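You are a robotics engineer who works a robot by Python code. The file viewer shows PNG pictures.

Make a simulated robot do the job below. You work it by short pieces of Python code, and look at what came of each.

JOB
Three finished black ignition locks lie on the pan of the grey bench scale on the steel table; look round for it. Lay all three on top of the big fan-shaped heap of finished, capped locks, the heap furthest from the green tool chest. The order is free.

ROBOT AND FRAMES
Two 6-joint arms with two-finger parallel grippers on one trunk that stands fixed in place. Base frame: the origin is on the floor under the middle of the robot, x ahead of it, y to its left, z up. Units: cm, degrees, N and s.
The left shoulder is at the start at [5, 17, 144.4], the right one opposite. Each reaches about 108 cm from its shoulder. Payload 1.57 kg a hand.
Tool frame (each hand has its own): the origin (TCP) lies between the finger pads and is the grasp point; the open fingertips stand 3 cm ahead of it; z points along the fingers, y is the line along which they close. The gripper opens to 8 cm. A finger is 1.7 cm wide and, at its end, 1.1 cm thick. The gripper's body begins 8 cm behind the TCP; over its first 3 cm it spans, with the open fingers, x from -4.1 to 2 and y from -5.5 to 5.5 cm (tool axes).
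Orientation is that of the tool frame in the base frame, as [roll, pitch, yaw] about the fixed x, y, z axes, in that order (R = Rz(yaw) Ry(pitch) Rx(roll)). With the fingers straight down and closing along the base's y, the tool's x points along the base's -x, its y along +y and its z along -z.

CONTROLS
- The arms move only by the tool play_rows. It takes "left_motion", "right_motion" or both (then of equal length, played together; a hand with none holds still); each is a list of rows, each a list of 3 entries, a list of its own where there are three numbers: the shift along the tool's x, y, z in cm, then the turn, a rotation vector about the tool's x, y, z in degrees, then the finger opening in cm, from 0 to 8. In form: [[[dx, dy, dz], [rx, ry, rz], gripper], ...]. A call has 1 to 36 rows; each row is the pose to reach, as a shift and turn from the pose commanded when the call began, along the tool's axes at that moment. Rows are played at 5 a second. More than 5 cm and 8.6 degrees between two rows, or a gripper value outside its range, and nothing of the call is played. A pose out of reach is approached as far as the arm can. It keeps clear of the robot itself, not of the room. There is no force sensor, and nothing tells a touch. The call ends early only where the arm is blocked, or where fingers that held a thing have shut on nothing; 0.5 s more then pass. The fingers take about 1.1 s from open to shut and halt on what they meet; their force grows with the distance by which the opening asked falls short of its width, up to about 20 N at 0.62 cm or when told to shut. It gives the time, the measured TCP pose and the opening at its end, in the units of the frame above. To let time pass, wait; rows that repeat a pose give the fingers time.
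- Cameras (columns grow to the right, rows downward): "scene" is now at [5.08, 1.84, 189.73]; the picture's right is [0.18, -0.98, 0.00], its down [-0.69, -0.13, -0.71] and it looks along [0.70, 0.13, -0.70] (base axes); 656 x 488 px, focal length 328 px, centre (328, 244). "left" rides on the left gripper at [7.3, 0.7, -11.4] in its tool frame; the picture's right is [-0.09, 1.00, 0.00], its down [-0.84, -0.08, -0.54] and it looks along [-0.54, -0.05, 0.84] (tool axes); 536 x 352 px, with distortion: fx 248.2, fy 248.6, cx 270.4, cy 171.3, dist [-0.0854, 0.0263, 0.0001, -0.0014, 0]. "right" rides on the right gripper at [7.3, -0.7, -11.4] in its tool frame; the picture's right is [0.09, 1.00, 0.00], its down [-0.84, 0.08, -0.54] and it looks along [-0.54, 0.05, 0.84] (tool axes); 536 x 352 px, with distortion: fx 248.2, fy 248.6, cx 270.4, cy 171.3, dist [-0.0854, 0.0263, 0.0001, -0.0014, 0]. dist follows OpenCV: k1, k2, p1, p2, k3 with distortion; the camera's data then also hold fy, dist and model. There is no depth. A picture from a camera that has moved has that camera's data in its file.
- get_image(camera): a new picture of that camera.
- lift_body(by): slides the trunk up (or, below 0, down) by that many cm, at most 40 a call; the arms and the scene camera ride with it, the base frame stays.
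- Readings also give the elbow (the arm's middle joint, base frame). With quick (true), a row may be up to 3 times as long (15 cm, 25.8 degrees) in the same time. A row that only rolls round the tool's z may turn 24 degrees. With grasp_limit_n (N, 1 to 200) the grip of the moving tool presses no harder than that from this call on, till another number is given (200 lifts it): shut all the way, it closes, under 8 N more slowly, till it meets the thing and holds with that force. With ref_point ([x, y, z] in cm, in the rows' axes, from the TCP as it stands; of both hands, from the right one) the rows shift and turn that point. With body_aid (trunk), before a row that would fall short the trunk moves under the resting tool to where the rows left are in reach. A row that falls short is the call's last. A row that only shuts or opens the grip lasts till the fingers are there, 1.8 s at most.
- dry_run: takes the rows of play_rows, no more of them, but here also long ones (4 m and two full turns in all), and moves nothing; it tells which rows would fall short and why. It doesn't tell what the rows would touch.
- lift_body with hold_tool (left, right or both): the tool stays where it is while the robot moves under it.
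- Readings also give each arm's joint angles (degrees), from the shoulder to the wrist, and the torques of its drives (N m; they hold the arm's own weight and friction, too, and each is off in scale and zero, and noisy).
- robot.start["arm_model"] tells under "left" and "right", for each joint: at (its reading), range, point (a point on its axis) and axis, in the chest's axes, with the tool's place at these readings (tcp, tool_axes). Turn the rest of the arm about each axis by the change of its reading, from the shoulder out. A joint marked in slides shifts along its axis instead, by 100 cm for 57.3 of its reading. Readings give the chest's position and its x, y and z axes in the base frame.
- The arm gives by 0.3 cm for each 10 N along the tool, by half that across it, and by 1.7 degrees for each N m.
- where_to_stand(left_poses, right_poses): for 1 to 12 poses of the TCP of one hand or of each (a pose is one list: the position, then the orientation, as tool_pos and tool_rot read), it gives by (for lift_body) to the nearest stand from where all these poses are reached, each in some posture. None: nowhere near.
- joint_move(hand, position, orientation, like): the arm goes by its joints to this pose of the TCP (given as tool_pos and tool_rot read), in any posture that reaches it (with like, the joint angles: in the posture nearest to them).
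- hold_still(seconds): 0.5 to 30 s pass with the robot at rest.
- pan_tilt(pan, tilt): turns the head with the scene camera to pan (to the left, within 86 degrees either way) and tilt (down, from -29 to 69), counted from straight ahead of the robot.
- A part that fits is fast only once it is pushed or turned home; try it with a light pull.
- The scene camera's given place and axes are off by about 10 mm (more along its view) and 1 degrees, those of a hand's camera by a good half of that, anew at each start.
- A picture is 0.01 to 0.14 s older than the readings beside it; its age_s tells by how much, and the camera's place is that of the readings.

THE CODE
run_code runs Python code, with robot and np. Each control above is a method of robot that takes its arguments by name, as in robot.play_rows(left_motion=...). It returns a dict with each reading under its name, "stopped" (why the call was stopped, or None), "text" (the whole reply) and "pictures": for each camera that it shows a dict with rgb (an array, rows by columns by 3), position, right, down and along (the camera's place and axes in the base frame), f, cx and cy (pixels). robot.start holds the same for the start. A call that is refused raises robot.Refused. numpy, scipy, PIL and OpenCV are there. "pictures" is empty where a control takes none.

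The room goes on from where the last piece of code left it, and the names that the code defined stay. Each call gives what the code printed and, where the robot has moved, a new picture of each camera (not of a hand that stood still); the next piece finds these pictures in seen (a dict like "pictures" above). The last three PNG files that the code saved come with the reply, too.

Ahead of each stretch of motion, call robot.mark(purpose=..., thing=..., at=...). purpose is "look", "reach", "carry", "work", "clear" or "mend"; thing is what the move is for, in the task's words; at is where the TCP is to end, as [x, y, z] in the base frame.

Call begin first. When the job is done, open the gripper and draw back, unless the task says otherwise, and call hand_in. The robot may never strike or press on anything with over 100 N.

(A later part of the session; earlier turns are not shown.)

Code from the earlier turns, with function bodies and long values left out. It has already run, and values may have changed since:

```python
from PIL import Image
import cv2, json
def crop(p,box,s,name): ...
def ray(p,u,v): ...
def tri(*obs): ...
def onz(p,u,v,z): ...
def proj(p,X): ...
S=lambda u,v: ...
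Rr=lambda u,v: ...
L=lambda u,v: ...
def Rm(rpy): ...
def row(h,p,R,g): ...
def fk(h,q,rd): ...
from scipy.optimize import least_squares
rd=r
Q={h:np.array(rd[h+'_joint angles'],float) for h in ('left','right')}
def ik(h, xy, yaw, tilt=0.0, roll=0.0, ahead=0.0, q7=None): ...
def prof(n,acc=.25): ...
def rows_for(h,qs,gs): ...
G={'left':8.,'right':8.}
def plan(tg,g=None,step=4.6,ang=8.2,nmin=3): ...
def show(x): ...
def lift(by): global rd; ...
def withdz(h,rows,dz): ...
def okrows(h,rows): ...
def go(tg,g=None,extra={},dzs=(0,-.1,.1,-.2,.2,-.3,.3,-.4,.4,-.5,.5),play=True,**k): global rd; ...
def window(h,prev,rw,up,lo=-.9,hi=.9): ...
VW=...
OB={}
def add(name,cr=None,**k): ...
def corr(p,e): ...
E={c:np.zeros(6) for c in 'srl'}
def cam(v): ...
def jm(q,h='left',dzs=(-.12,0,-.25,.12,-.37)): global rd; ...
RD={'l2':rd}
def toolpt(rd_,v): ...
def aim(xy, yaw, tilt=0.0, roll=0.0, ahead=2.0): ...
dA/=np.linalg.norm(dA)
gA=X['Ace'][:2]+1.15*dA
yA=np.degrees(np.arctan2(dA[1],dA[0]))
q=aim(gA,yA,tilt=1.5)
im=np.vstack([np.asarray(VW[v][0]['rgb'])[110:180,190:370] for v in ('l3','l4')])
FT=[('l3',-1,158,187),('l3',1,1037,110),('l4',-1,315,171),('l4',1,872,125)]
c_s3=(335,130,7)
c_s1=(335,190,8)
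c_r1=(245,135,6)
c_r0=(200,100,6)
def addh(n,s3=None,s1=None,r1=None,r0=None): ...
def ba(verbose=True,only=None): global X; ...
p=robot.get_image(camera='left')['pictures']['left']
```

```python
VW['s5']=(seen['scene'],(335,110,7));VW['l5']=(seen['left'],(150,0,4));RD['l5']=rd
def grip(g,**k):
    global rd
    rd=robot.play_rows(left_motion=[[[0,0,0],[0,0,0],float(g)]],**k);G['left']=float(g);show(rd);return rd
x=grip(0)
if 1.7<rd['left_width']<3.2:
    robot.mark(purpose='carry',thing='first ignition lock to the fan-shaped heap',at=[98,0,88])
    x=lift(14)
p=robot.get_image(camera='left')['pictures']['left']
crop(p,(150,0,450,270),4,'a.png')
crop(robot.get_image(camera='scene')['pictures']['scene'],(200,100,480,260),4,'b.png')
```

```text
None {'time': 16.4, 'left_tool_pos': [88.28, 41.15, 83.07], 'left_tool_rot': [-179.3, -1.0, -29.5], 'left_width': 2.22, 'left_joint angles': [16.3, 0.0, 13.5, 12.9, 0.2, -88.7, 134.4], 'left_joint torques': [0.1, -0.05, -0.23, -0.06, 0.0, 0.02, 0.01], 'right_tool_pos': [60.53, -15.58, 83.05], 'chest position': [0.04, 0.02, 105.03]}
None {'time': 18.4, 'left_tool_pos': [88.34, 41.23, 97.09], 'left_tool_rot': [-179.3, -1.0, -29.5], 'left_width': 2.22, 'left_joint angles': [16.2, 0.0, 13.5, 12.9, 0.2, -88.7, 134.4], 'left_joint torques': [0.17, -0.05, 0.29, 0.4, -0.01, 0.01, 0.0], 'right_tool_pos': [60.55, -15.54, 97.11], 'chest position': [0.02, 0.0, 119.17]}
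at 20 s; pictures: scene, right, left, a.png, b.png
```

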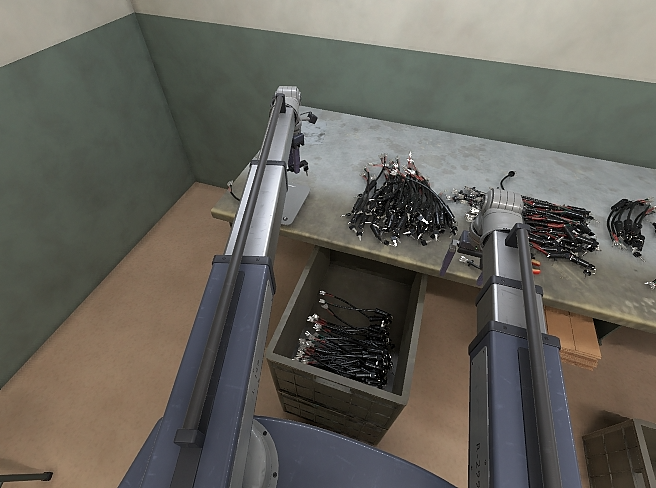

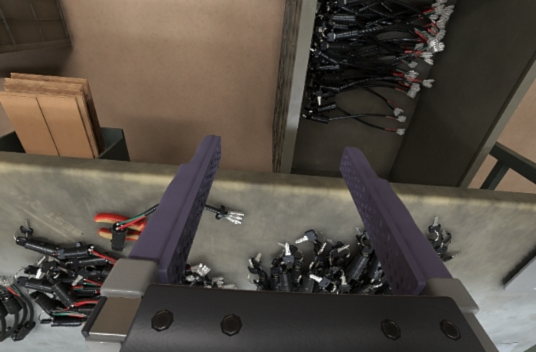

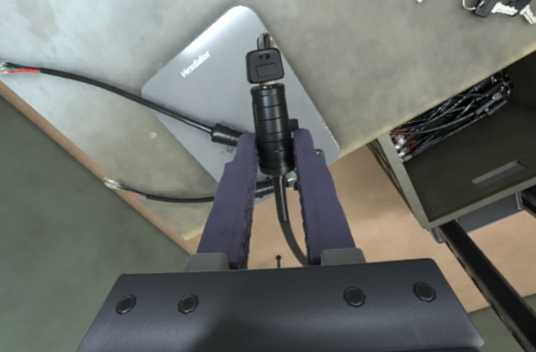

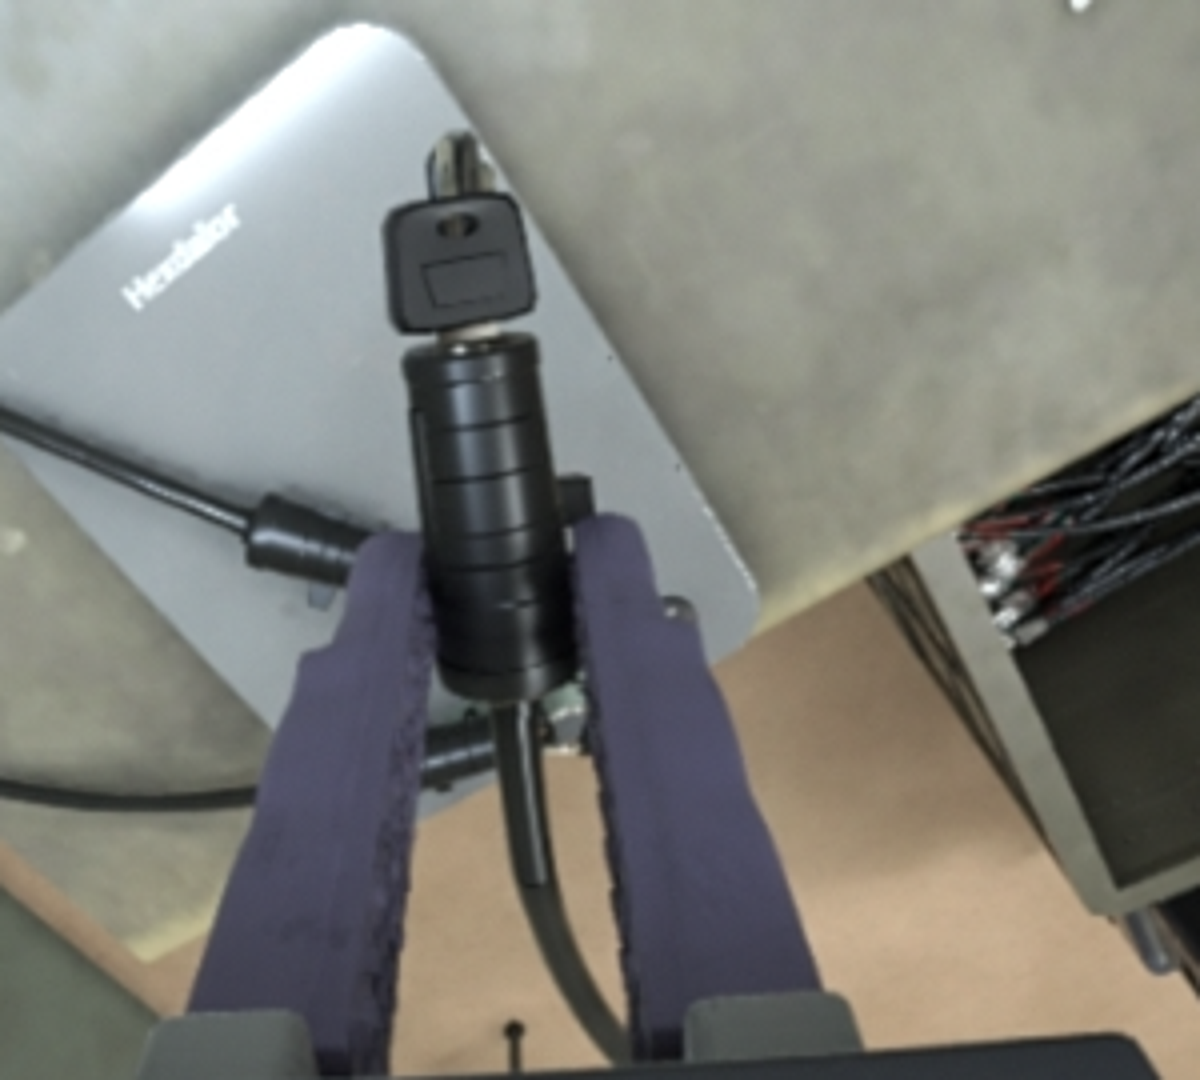

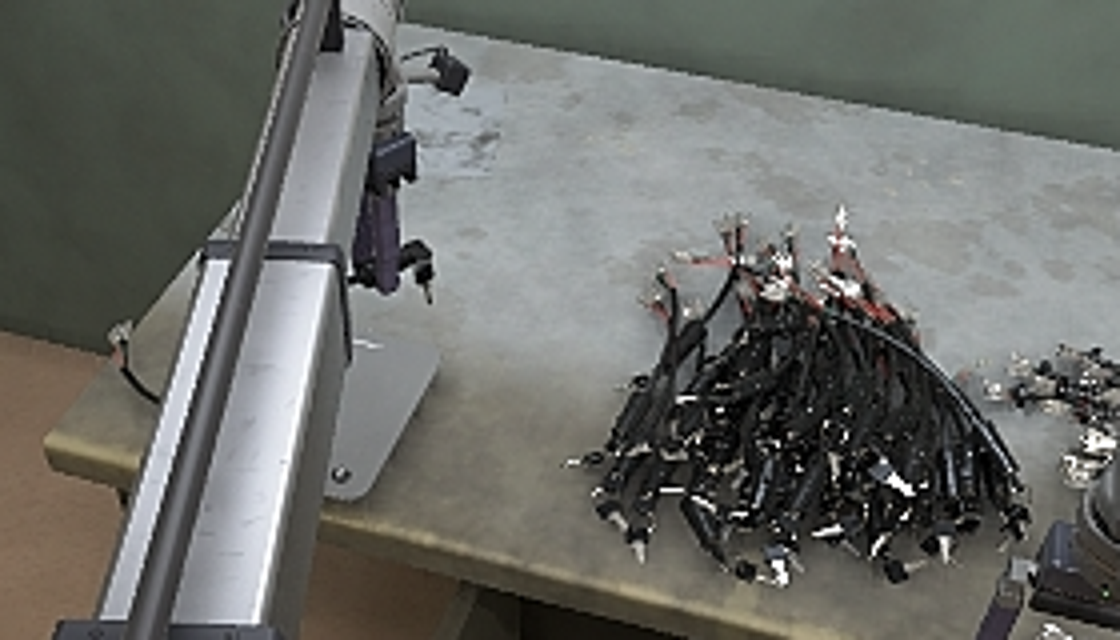

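```python
VW['s6']=(seen['scene'],(0,0,1));VW['l6']=(seen['left'],(150,0,4));RD['l6']=rd
from scipy.ndimage import gaussian_filter
xs=np.arange(130,74,-.25);ys=np.arange(28,-22,-.25);GX,GY=np.meshgrid(xs,ys,indexing='ij')
def ortho(p,z,GX=GX,GY=GY):
    Xp=np.stack([GX,GY,np.zeros_like(GX)+z],-1).reshape(-1,3)-p['position']
    zz=Xp@p['along'];x=Xp@p['right']/zz;y=Xp@p['down']/zz
    k=p.get('dist',np.zeros(5));r2=x*x+y*y;rad=1+k[0]*r2+k[1]*r2*r2
    xd=x*rad+2*k[2]*x*y+k[3]*(r2+2*x*x);yd=y*rad+k[2]*(r2+2*y*y)+2*k[3]*x*y
    u=(p['f']*xd+p['cx']).reshape(GX.shape).astype(np.float32);v=(p.get('fy',p['f'])*yd+p['cy']).reshape(GX.shape).astype(np.float32)
    return cv2.remap(np.asarray(p['rgb']).astype(np.uint8),u,v,cv2.INTER_CUBIC)
def grid(im,s=3):
    im=cv2.resize(im,None,fx=s,fy=s,interpolation=cv2.INTER_CUBIC)
    for x in range(80,130,10):
        i=int((130-x)*4*s);cv2.line(im,(0,i),(im.shape[1],i),(0,255,255),1);cv2.putText(im,str(x),(2,i-2),0,.45,(255,255,0))
    for y in range(-20,28,10):
        j=int((28-y)*4*s);cv2.line(im,(j,0),(j,im.shape[0]),(0,255,255),1);cv2.putText(im,str(y),(j+2,12),0,.45,(255,255,0))
    return im
gam=lambda im:(255*(im/255.)**.6).astype(np.uint8)
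def sweep(pairs,zs=np.arange(76,90,.33),sig=6):
    sc=[]
    vs=set(sum(pairs,()));cs={v:cam(v) for v in vs}
    for z in zs:
        I={}
        for v in vs:
            g=np.log(np.minimum(ortho(cs[v],z).astype(float).mean(2),120)+12);g=gaussian_filter(g,1.);I[v]=g-gaussian_filter(g,5)
        sc.append(np.mean([gaussian_filter(I[a]*I[b],sig)/np.sqrt(gaussian_filter(I[a]**2,sig)*gaussian_filter(I[b]**2,sig)+1e-9) for a,b in pairs],0))
    sc=np.array(sc);return zs[sc.argmax(0)],sc.max(0)
H,C=sweep([('s1','s3'),('s1','s5'),('s0','s6'),('r0','r1'),('r0','s1'),('r0','s0'),('r1','s1'),('r0','s6'),('s0','s5')])
def table(H,C,xr=range(114,82,-3),yr=range(18,-13,-3)):
    print('   ',*['%8d'%y for y in yr])
    for x in xr: print('%3d'%x,*['%5.1f/%2d'%(H[int((130-x)*4),int((28-y)*4)],100*C[int((130-x)*4),int((28-y)*4)]) for y in yr])
table(H,C)
hm=cv2.applyColorMap(((H-76)/14*255).astype(np.uint8),cv2.COLORMAP_JET)[...,::-1].copy()
Image.fromarray(np.hstack([grid(gam(ortho(cam('r0'),82))),grid(hm)])).save('a.png')
```

```text
18       15       12        9        6        3        0       -3       -6       -9      -12
114  80.3/82  79.6/88  79.6/56  82.6/64  82.6/56  82.6/51  82.3/47  81.6/43  79.0/57  79.0/69  79.0/53
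111  80.6/77  79.6/83  80.6/59  82.9/73  83.6/68  83.3/50  83.3/49  82.9/42  82.6/37  79.6/49  79.0/64
108  80.3/73  79.3/77  81.6/58  82.9/64  83.3/57  83.6/41  83.9/50  83.6/50  83.3/40  83.3/39  79.6/60
105  80.0/67  79.6/59  81.6/54  82.9/48  81.3/36  80.9/42  80.6/44  80.3/34  83.6/52  83.6/46  80.6/45
102  79.6/59  80.0/56  81.3/65  81.6/49  82.3/43  82.3/62  81.9/44  81.9/23  84.6/28  80.3/55  81.9/49
 99  79.6/44  80.9/56  81.9/53  82.6/64  82.3/58  82.9/63  83.3/58  83.3/31  81.9/38  81.3/67  82.3/66
 96  80.0/38  81.3/55  82.3/37  82.9/60  82.6/67  83.3/67  83.6/62  83.6/56  82.9/64  81.9/76  81.6/78
 93  80.3/32  81.3/50  80.9/45  80.9/46  83.3/56  83.3/65  82.6/74  83.6/73  83.6/71  81.9/58  80.3/69
 90  80.9/27  81.3/38  80.9/50  81.3/56  81.9/59  81.6/58  82.9/73  83.6/72  83.6/74  80.6/53  80.3/79
 87  79.3/43  79.6/37  80.6/48  80.9/54  81.9/63  81.9/71  79.6/64  79.3/57  83.6/58  79.6/78  80.0/81
 84  79.3/81  79.6/58  80.3/55  80.9/55  80.6/54  80.9/62  79.6/72  79.3/71  79.6/73  79.3/85  79.3/82
at 20 s; pictures: a.png
```

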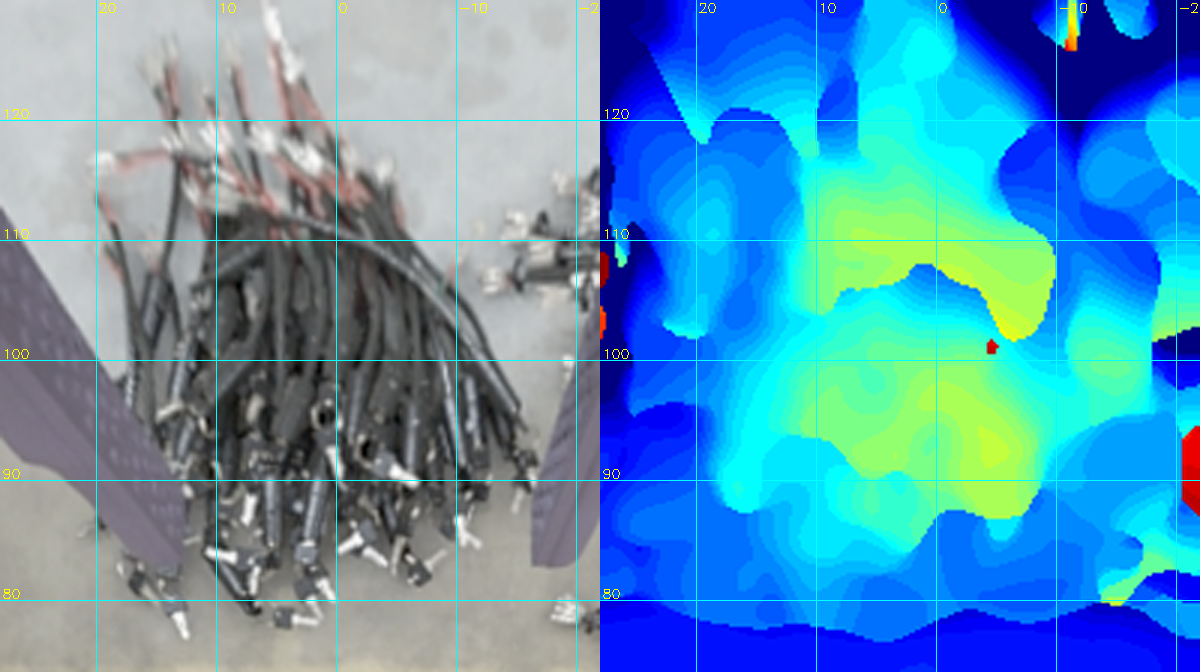

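```python
q=aim((97,-2.6),183,tilt=17.5,ahead=2.2);print(q)
robot.mark(purpose='carry',thing='first ignition lock to the fan-shaped heap',at=[96.4,-2.5,88])
x=jm(q)
p=robot.get_image(camera='left')['pictures']['left'];VW['l7']=(p,(120,0,4));RD['l7']=rd
Image.fromarray(gam(cv2.resize(np.asarray(p['rgb']).astype(np.uint8)[0:270,120:440],None,fx=4,fy=4,interpolation=cv2.INTER_CUBIC))).save('a.png')
crop(robot.get_image(camera='scene')['pictures']['scene'],(200,100,480,260),4,'b.png')
```

```text
[-12.05260633   0.          13.37904161  13.37904161   0.
 -72.5         14.39563811]
dz -0.12 aim [96.27 -2.58 98.21] [-175.6   16.9 -177. ]
None {'time': 23.0, 'left_tool_pos': [96.45, -2.56, 97.91], 'left_tool_rot': [-175.5, 16.9, -177.1], 'left_width': 2.22, 'left_joint angles': [-12.1, 0.0, 13.5, 13.3, 0.0, -72.5, 14.3], 'left_joint torques': [0.26, -0.05, -0.23, 0.18, 0.06, 0.2, -0.03], 'right_tool_pos': [60.55, -15.62, 96.98], 'chest position': [0.1, -0.09, 118.96]}
at 23 s; pictures: scene, left, a.png, b.png
```

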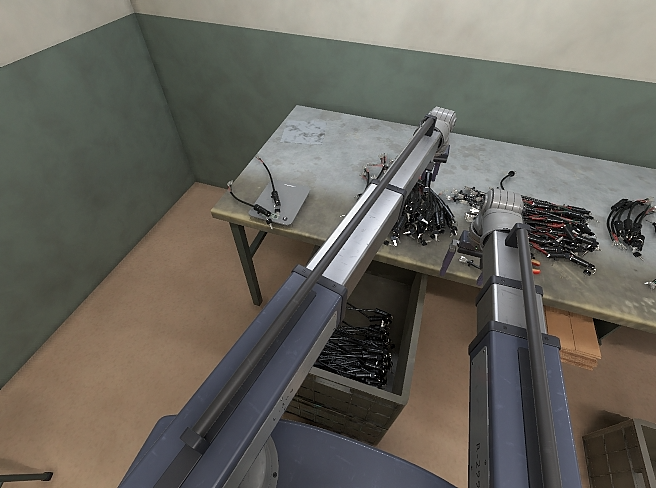

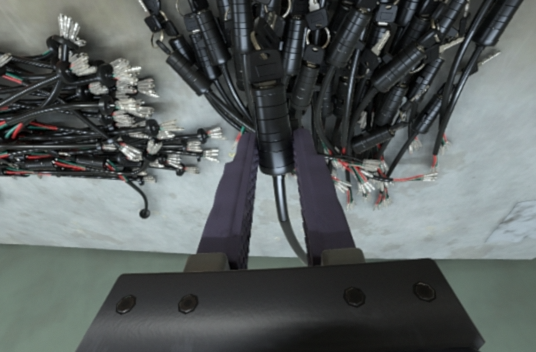

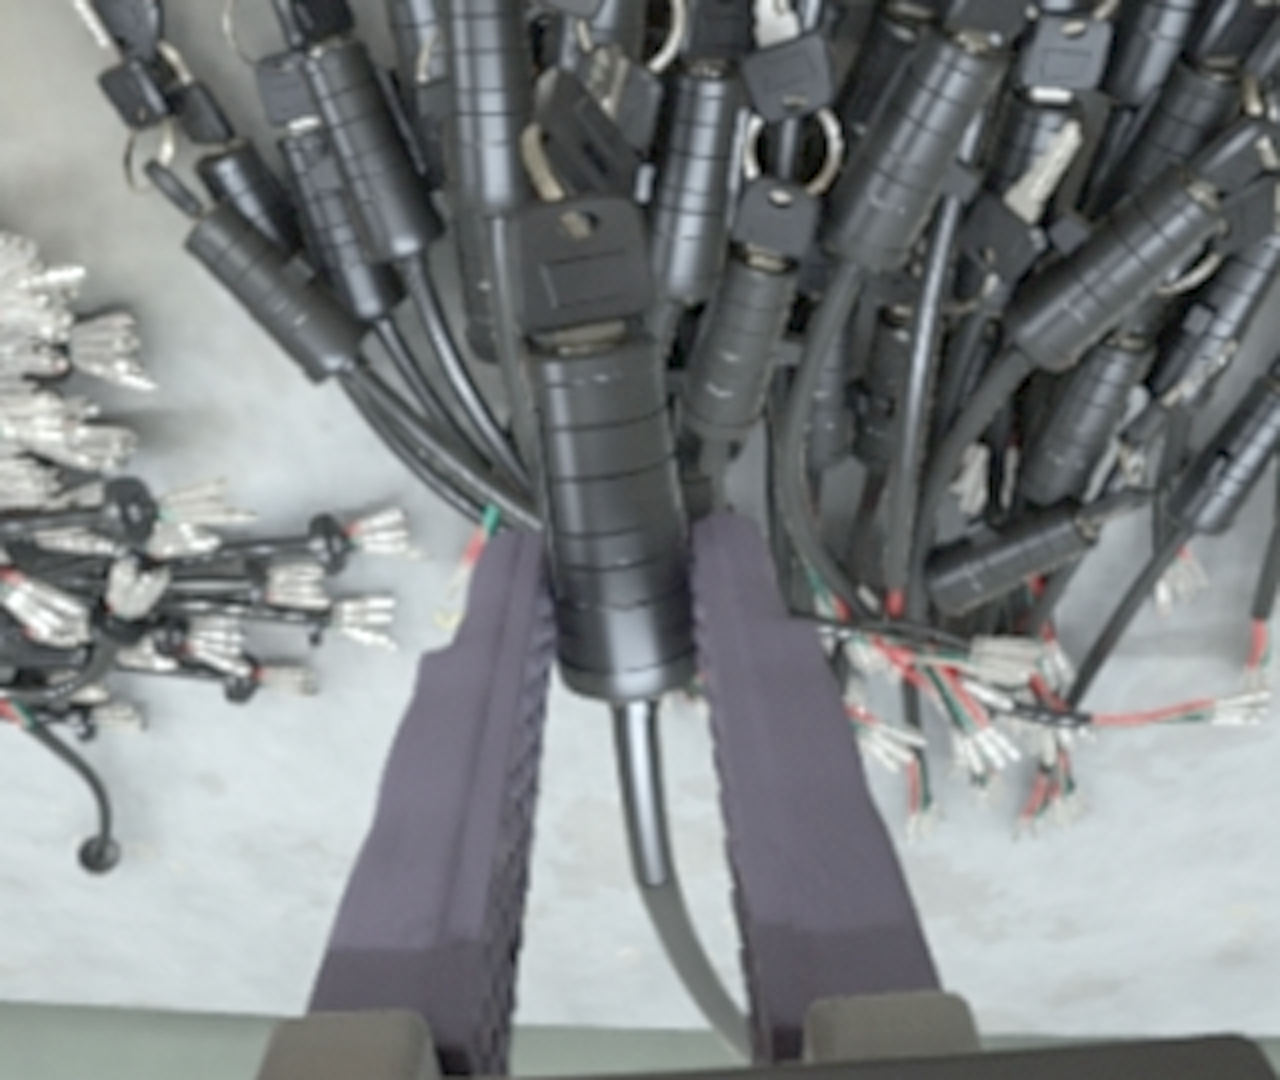

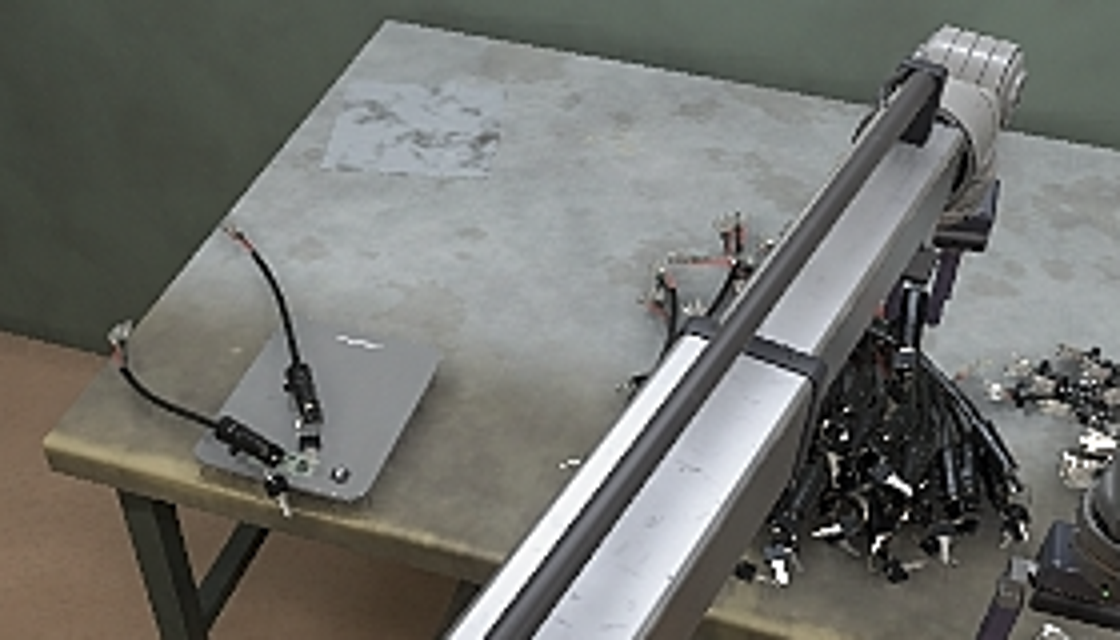

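```python
def snap(name,fn='a.png'):
    p=robot.get_image(camera='left')['pictures']['left'];VW[name]=(p,(120,0,4));RD[name]=rd
    Image.fromarray(gam(cv2.resize(np.asarray(p['rgb']).astype(np.uint8)[0:270,120:440],None,fx=4,fy=4,interpolation=cv2.INTER_CUBIC))).save(fn)
def ssnap(name,box=(320,95,490,245),s=6,fn='b.png'):
    p=robot.get_image(camera='scene')['pictures']['scene'];VW[name]=(p,(box[0],box[1],s))
    Image.fromarray(gam(cv2.resize(np.asarray(p['rgb']).astype(np.uint8)[box[1]:box[3],box[0]:box[2]],None,fx=s,fy=s,interpolation=cv2.INTER_CUBIC))).save(fn)
VW['s7']=(seen['scene'],(200,100,4))
x=lift(-9.2)
snap('l8');ssnap('s8')
H2,C2=sweep([('l7','l8'),('l7','r0'),('l7','r1')],sig=4)
table(H2,C2,range(104,86,-2),range(12,-11,-2))
```

```text
None {'time': 24.7, 'left_tool_pos': [96.37, -2.51, 88.77], 'left_tool_rot': [-175.5, 16.8, -177.0], 'left_width': 2.22, 'left_joint angles': [-12.1, 0.0, 13.5, 13.3, 0.0, -72.6, 14.4], 'left_joint torques': [0.23, -0.04, -0.18, 0.25, -0.02, 0.25, -0.03], 'right_tool_pos': [60.55, -15.49, 87.87], 'chest position': [0.13, -0.12, 109.85]}
          12       10        8        6        4        2        0       -2       -4       -6       -8      -10
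104  80.0/53  81.3/66  81.6/77  81.6/82  81.3/86  81.3/71  81.6/61  81.6/53  87.5/31  87.5/33  88.5/31  88.5/37
102  80.6/77  81.6/68  82.3/84  82.3/80  82.3/88  81.9/79  81.9/73  81.9/58  88.5/19  86.9/34  80.6/34  80.0/46
100  81.3/74  81.6/82  81.9/83  81.9/73  82.6/75  82.3/70  82.6/72  82.6/59  86.2/24  88.5/43  80.9/43  80.3/51
 98  81.6/48  81.9/76  81.9/82  81.9/77  82.6/65  82.6/65  82.9/63  82.9/32  78.0/17  81.9/39  81.3/61  80.9/62
 96  82.6/43  82.6/67  82.3/83  81.9/84  82.6/77  83.6/52  81.9/48  82.9/34  76.0/44  82.6/61  81.9/84  81.3/71
 94  82.9/42  85.2/29  79.6/48  81.3/57  83.3/73  81.9/57  82.6/44  82.9/34  76.7/53  82.9/69  82.6/67  81.9/68
 92  83.6/23  85.6/13  80.0/ 1  89.9/ 5  80.6/40  84.2/40  78.6/13  78.0/23  76.7/24  83.9/35  81.6/24  82.9/36
 90  84.6/15  85.6/-2  88.5/18  89.9/22  82.3/14  85.2/28  76.0/11  79.0/11  78.0/ 9  77.6/ 4  77.0/15  81.9/19
 88  88.9/24  77.0/12  89.2/19  89.9/26  76.3/13  76.0/18  77.6/21  76.0/18  76.0/20  76.0/13  76.0/15  76.0/ 9
at 25 s; pictures: scene, right, left, a.png, b.png
```

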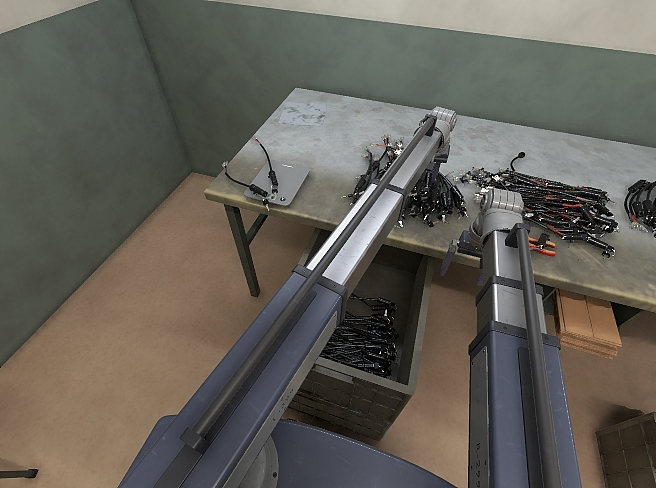

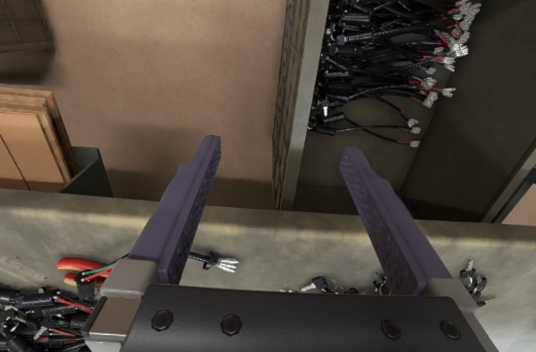

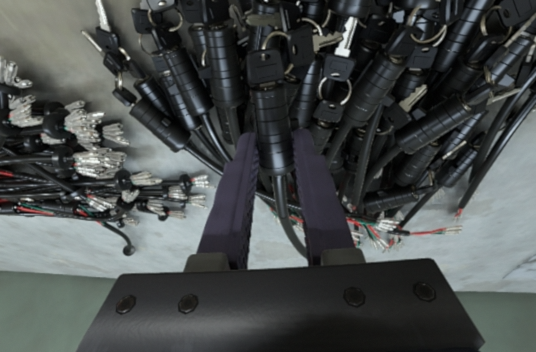

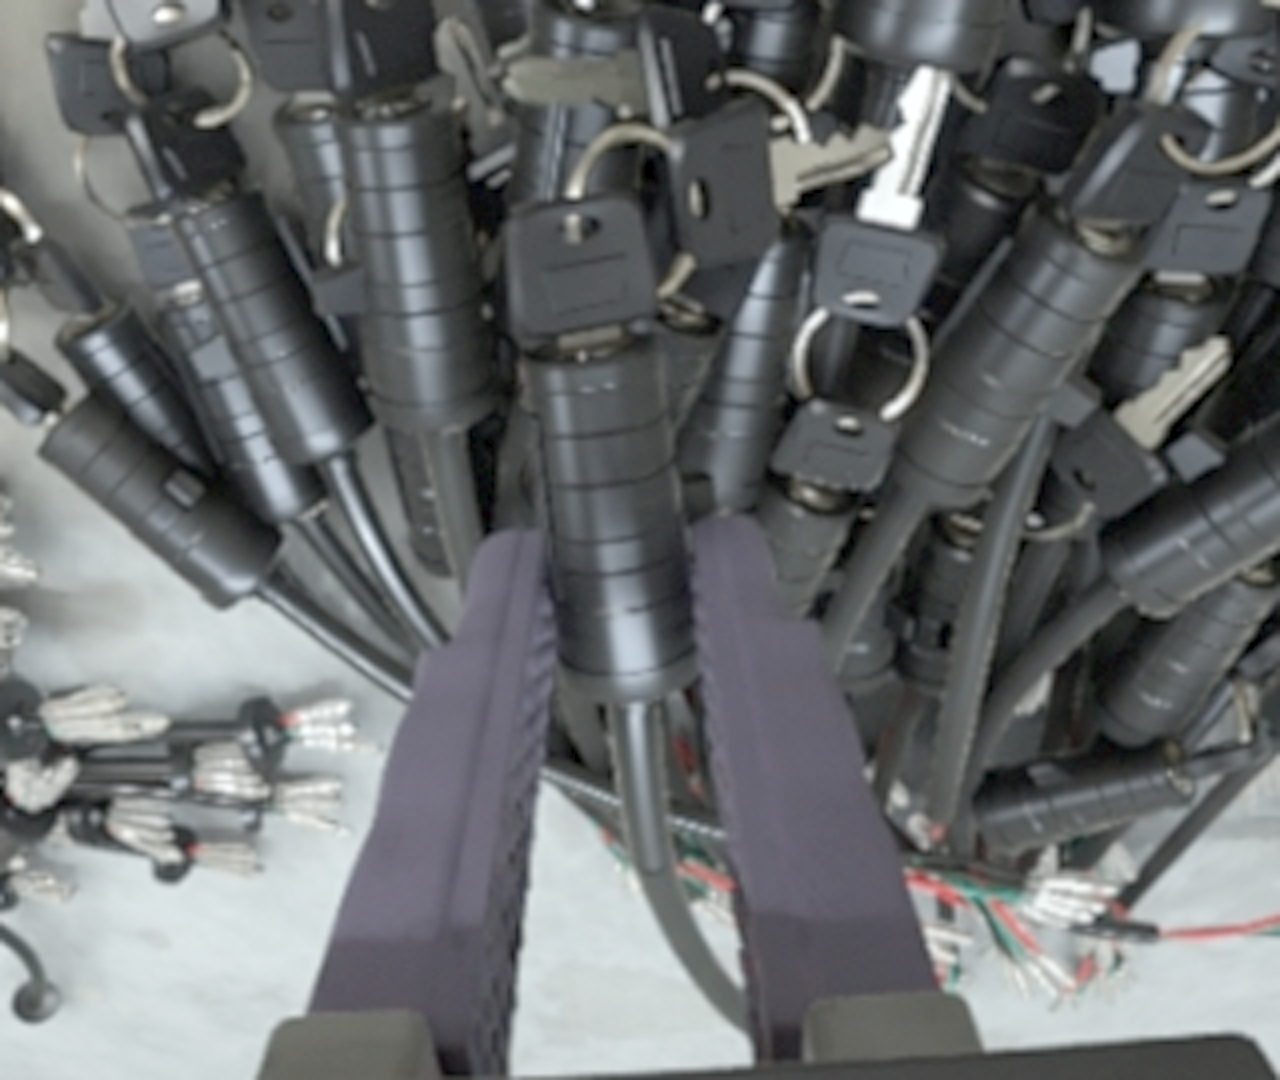

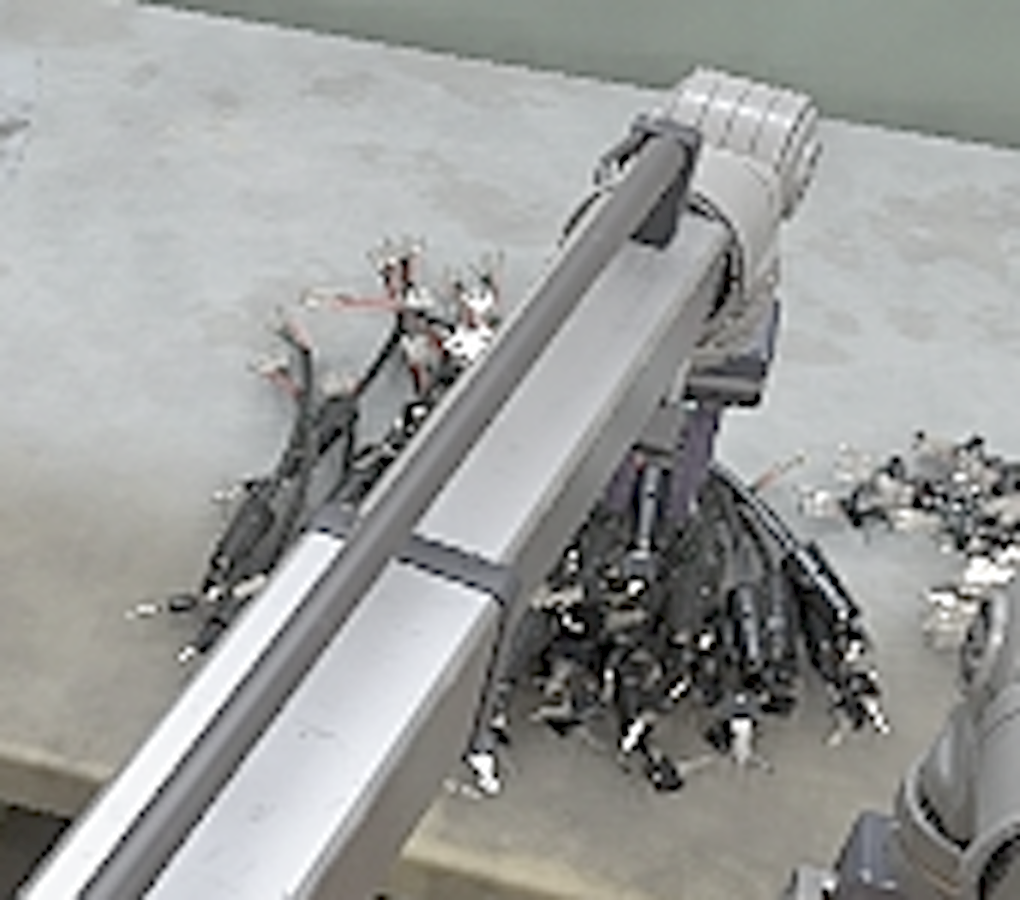

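```python
x=lift(-1.3)
snap('l9','b.png')
robot.mark(purpose='clear',thing='first ignition lock',at=[96.4,-2.5,94])
def release(g=4.2):
    global rd
    w=rd['left_width']
    rd=robot.play_rows(left_motion=[[[0,0,0],[0,0,0],float(a)] for a in np.linspace(w+.2,g,4)]);G['left']=g;show(rd)
release()
snap('l10','a.png')
```

```text
None {'time': 25.5, 'left_tool_pos': [96.58, -2.56, 87.33], 'left_tool_rot': [-175.6, 16.7, -177.1], 'left_width': 2.22, 'left_joint angles': [-12.1, 0.0, 13.5, 13.3, 0.0, -72.6, 14.4], 'left_joint torques': [0.17, -0.04, -0.27, -0.06, 0.01, 0.24, -0.01], 'right_tool_pos': [60.61, -15.73, 86.46], 'chest position': [0.25, 0.03, 108.58]}
None {'time': 27.3, 'left_tool_pos': [96.32, -2.6, 87.43], 'left_tool_rot': [-175.6, 16.9, -177.0], 'left_width': 4.23, 'left_joint angles': [-12.1, 0.0, 13.5, 13.3, 0.0, -72.5, 14.4], 'left_joint torques': [-0.33, -0.06, -0.26, -0.09, -0.02, 0.25, 0.04], 'right_tool_pos': [60.52, -15.72, 86.55], 'chest position': [0.23, 0.03, 108.63]}
at 28 s; pictures: scene, right, left, b.png, a.png
```

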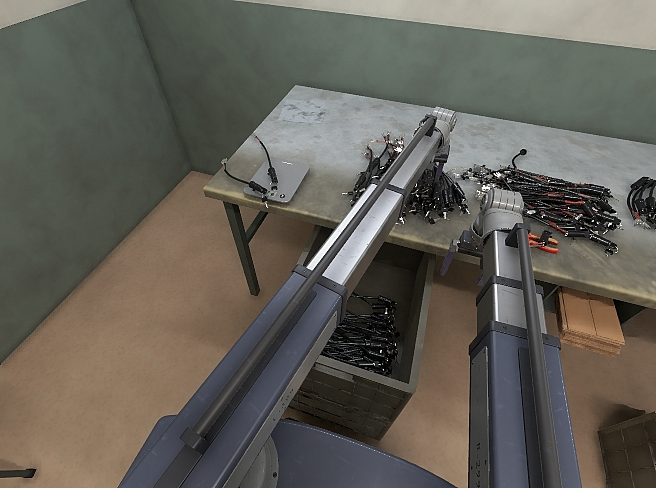

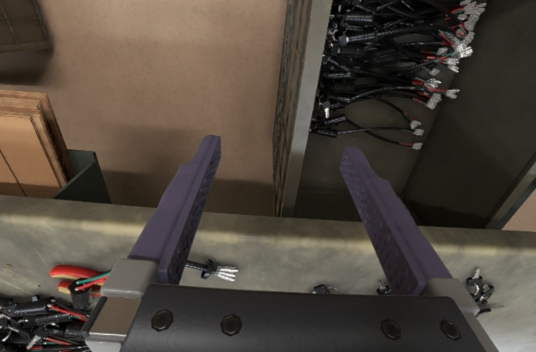

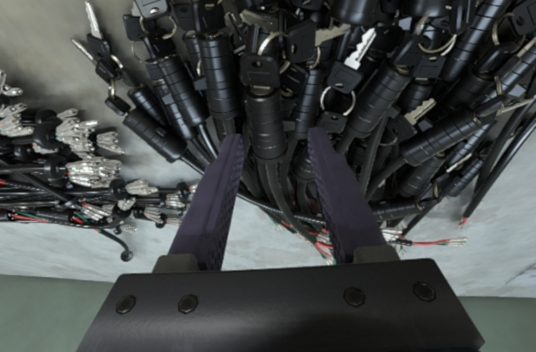

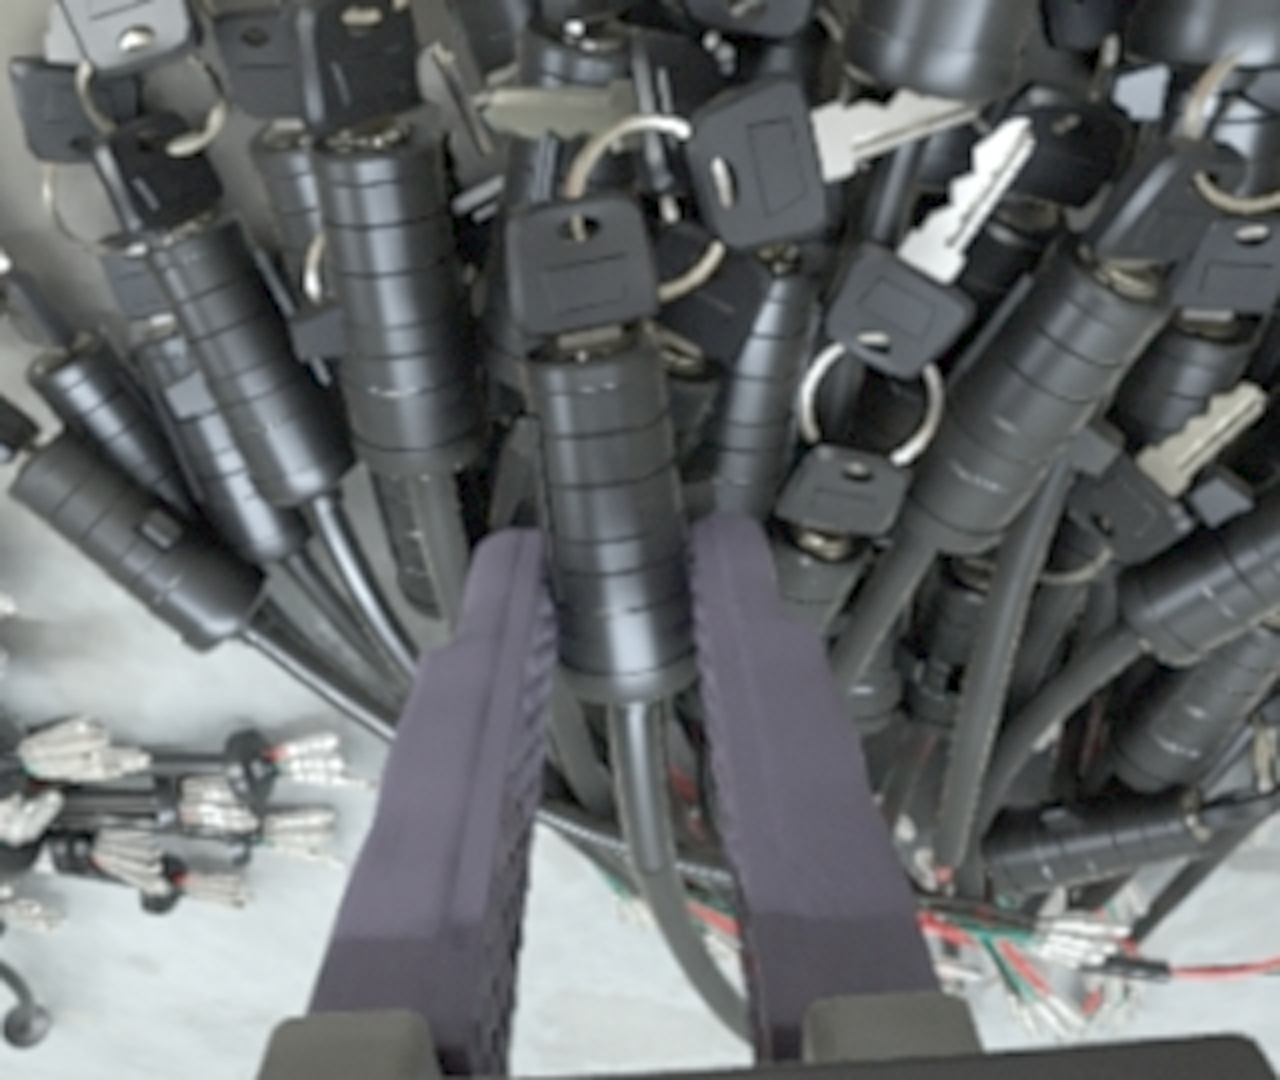

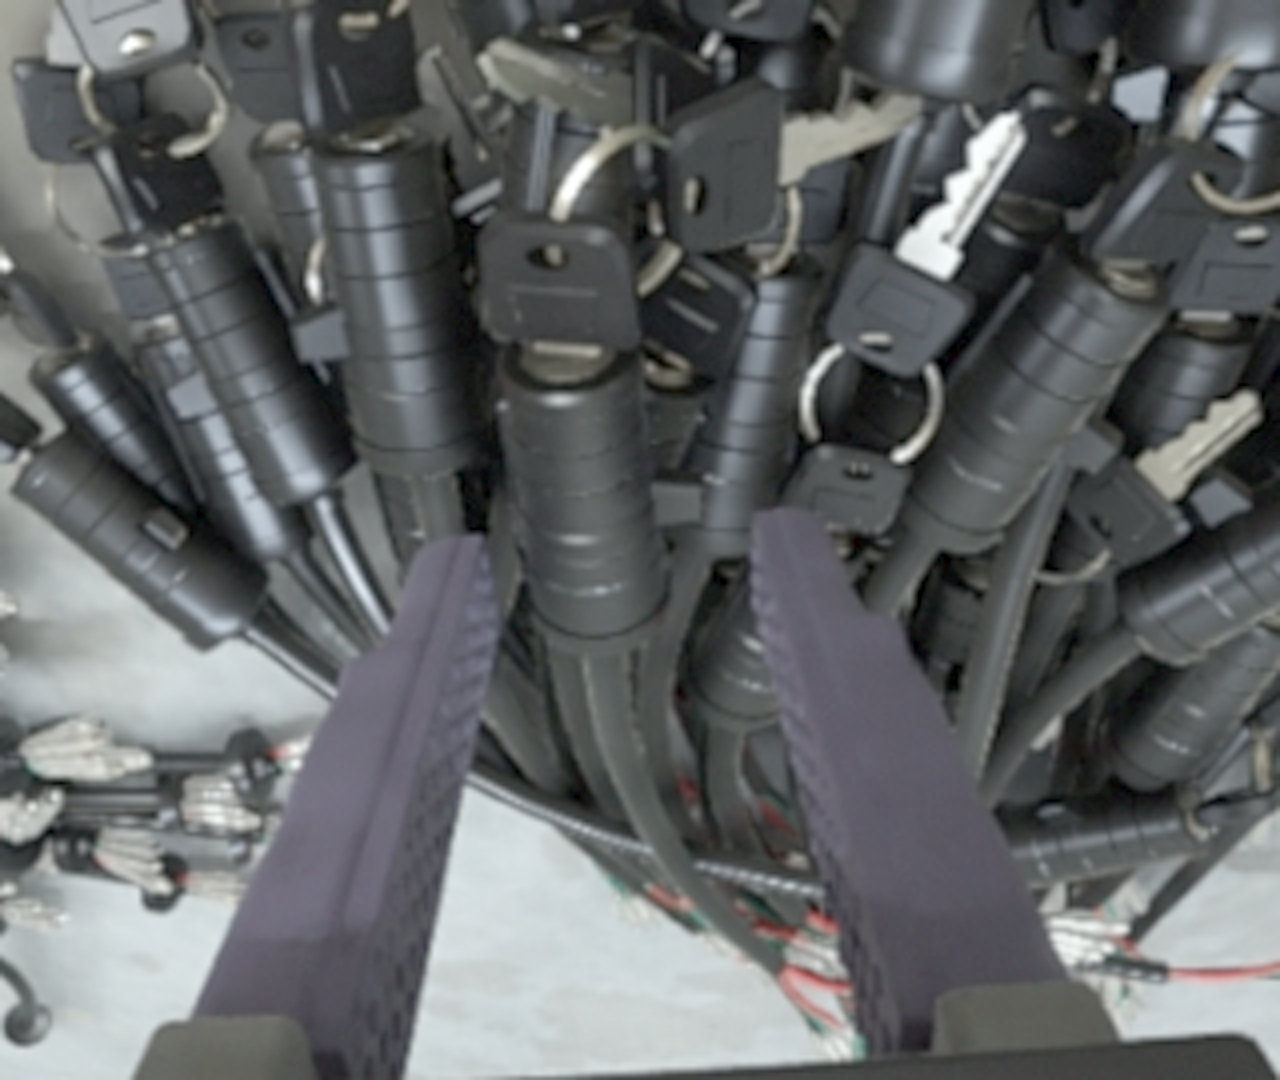

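```python
print('Bce check',(proj(cam('l6'),X['Bce'])[0]+.5-[150,0])*4,[((proj(cam('s7'),X[n])[0]+.5-[200,100])*4).round() for n in ('Bce','Bke','Cce','Cke')])
def aim2(xy,yaw,pitch,roll=0.,ahead=2.3):
    q=np.array(rd['left_joint angles'],float);xy=np.array(xy)-[.07,0]
    Rt=Rm([180+roll,pitch,yaw])
    mk=lambda v:np.array([v[0],0,v[1],v[1],v[2],v[3],v[4]])
    def f(v):
        p,R=fk('left',mk(v),rd);p=p+R.apply([0,0,ahead])
        return np.r_[p[:2]-xy,(Rt.inv()*R).as_rotvec(degrees=True)]
    a=np.degrees(np.arctan2(xy[1]-17,xy[0]-5))
    return mk(least_squares(f,[a,10,0,-90+pitch,(yaw-a)%360-180]).x)
def gp(n,d=1.15):
    u=(X[n+'ke']-X[n+'ce'])[:2];u/=np.linalg.norm(u);return X[n+'ce'][:2]+d*u,np.degrees(np.arctan2(u[1],u[0]))
x=lift(5)
snap('l11','b.png')
gB,yB=gp('B');q=aim2(gB,yB,17);print(gB,yB,q)
robot.mark(purpose='reach',thing='second ignition lock on the scale',at=[float(gB[0])-.5,float(gB[1])-.4,83.1])
x=jm(q)
snap('l12');ssnap('s12',(335,120,485,245),7,'c.png')
```

```text
Bce check [252.86095087 527.2738498 ] [array([295., 370.]), array([306., 408.]), array([220., 425.]), array([266., 450.])]
None {'time': 30.3, 'left_tool_pos': [96.37, -2.56, 92.43], 'left_tool_rot': [-175.6, 16.7, -177.0], 'left_width': 4.23, 'left_joint angles': [-12.1, 0.0, 13.5, 13.3, 0.0, -72.7, 14.4], 'left_joint torques': [-0.05, -0.06, 0.04, -0.22, 0.0, 0.17, 0.01], 'right_tool_pos': [60.6, -15.67, 91.57], 'chest position': [0.15, -0.07, 113.61]}
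[88.08206268 49.46605827] -144.63116808211888 [ 20.31300187   0.          12.08355956  12.08355956  -4.46360161
 -73.57170974  15.71254976]
dz -0.12 aim [87.46 49.08 92.62] [-180.    17.  -144.6]
None {'time': 32.5, 'left_tool_pos': [87.45, 49.1, 92.4], 'left_tool_rot': [179.8, 17.0, -144.5], 'left_width': 4.23, 'left_joint angles': [20.2, 0.0, 12.2, 12.0, -4.6, -73.6, 15.8], 'left_joint torques': [-0.07, -0.04, -0.29, -0.08, -0.01, 0.25, 0.04], 'right_tool_pos': [60.58, -15.67, 91.56], 'chest position': [0.07, 0.02, 113.57]}
at 32 s; pictures: scene, right, left, b.png, a.png, c.png
```

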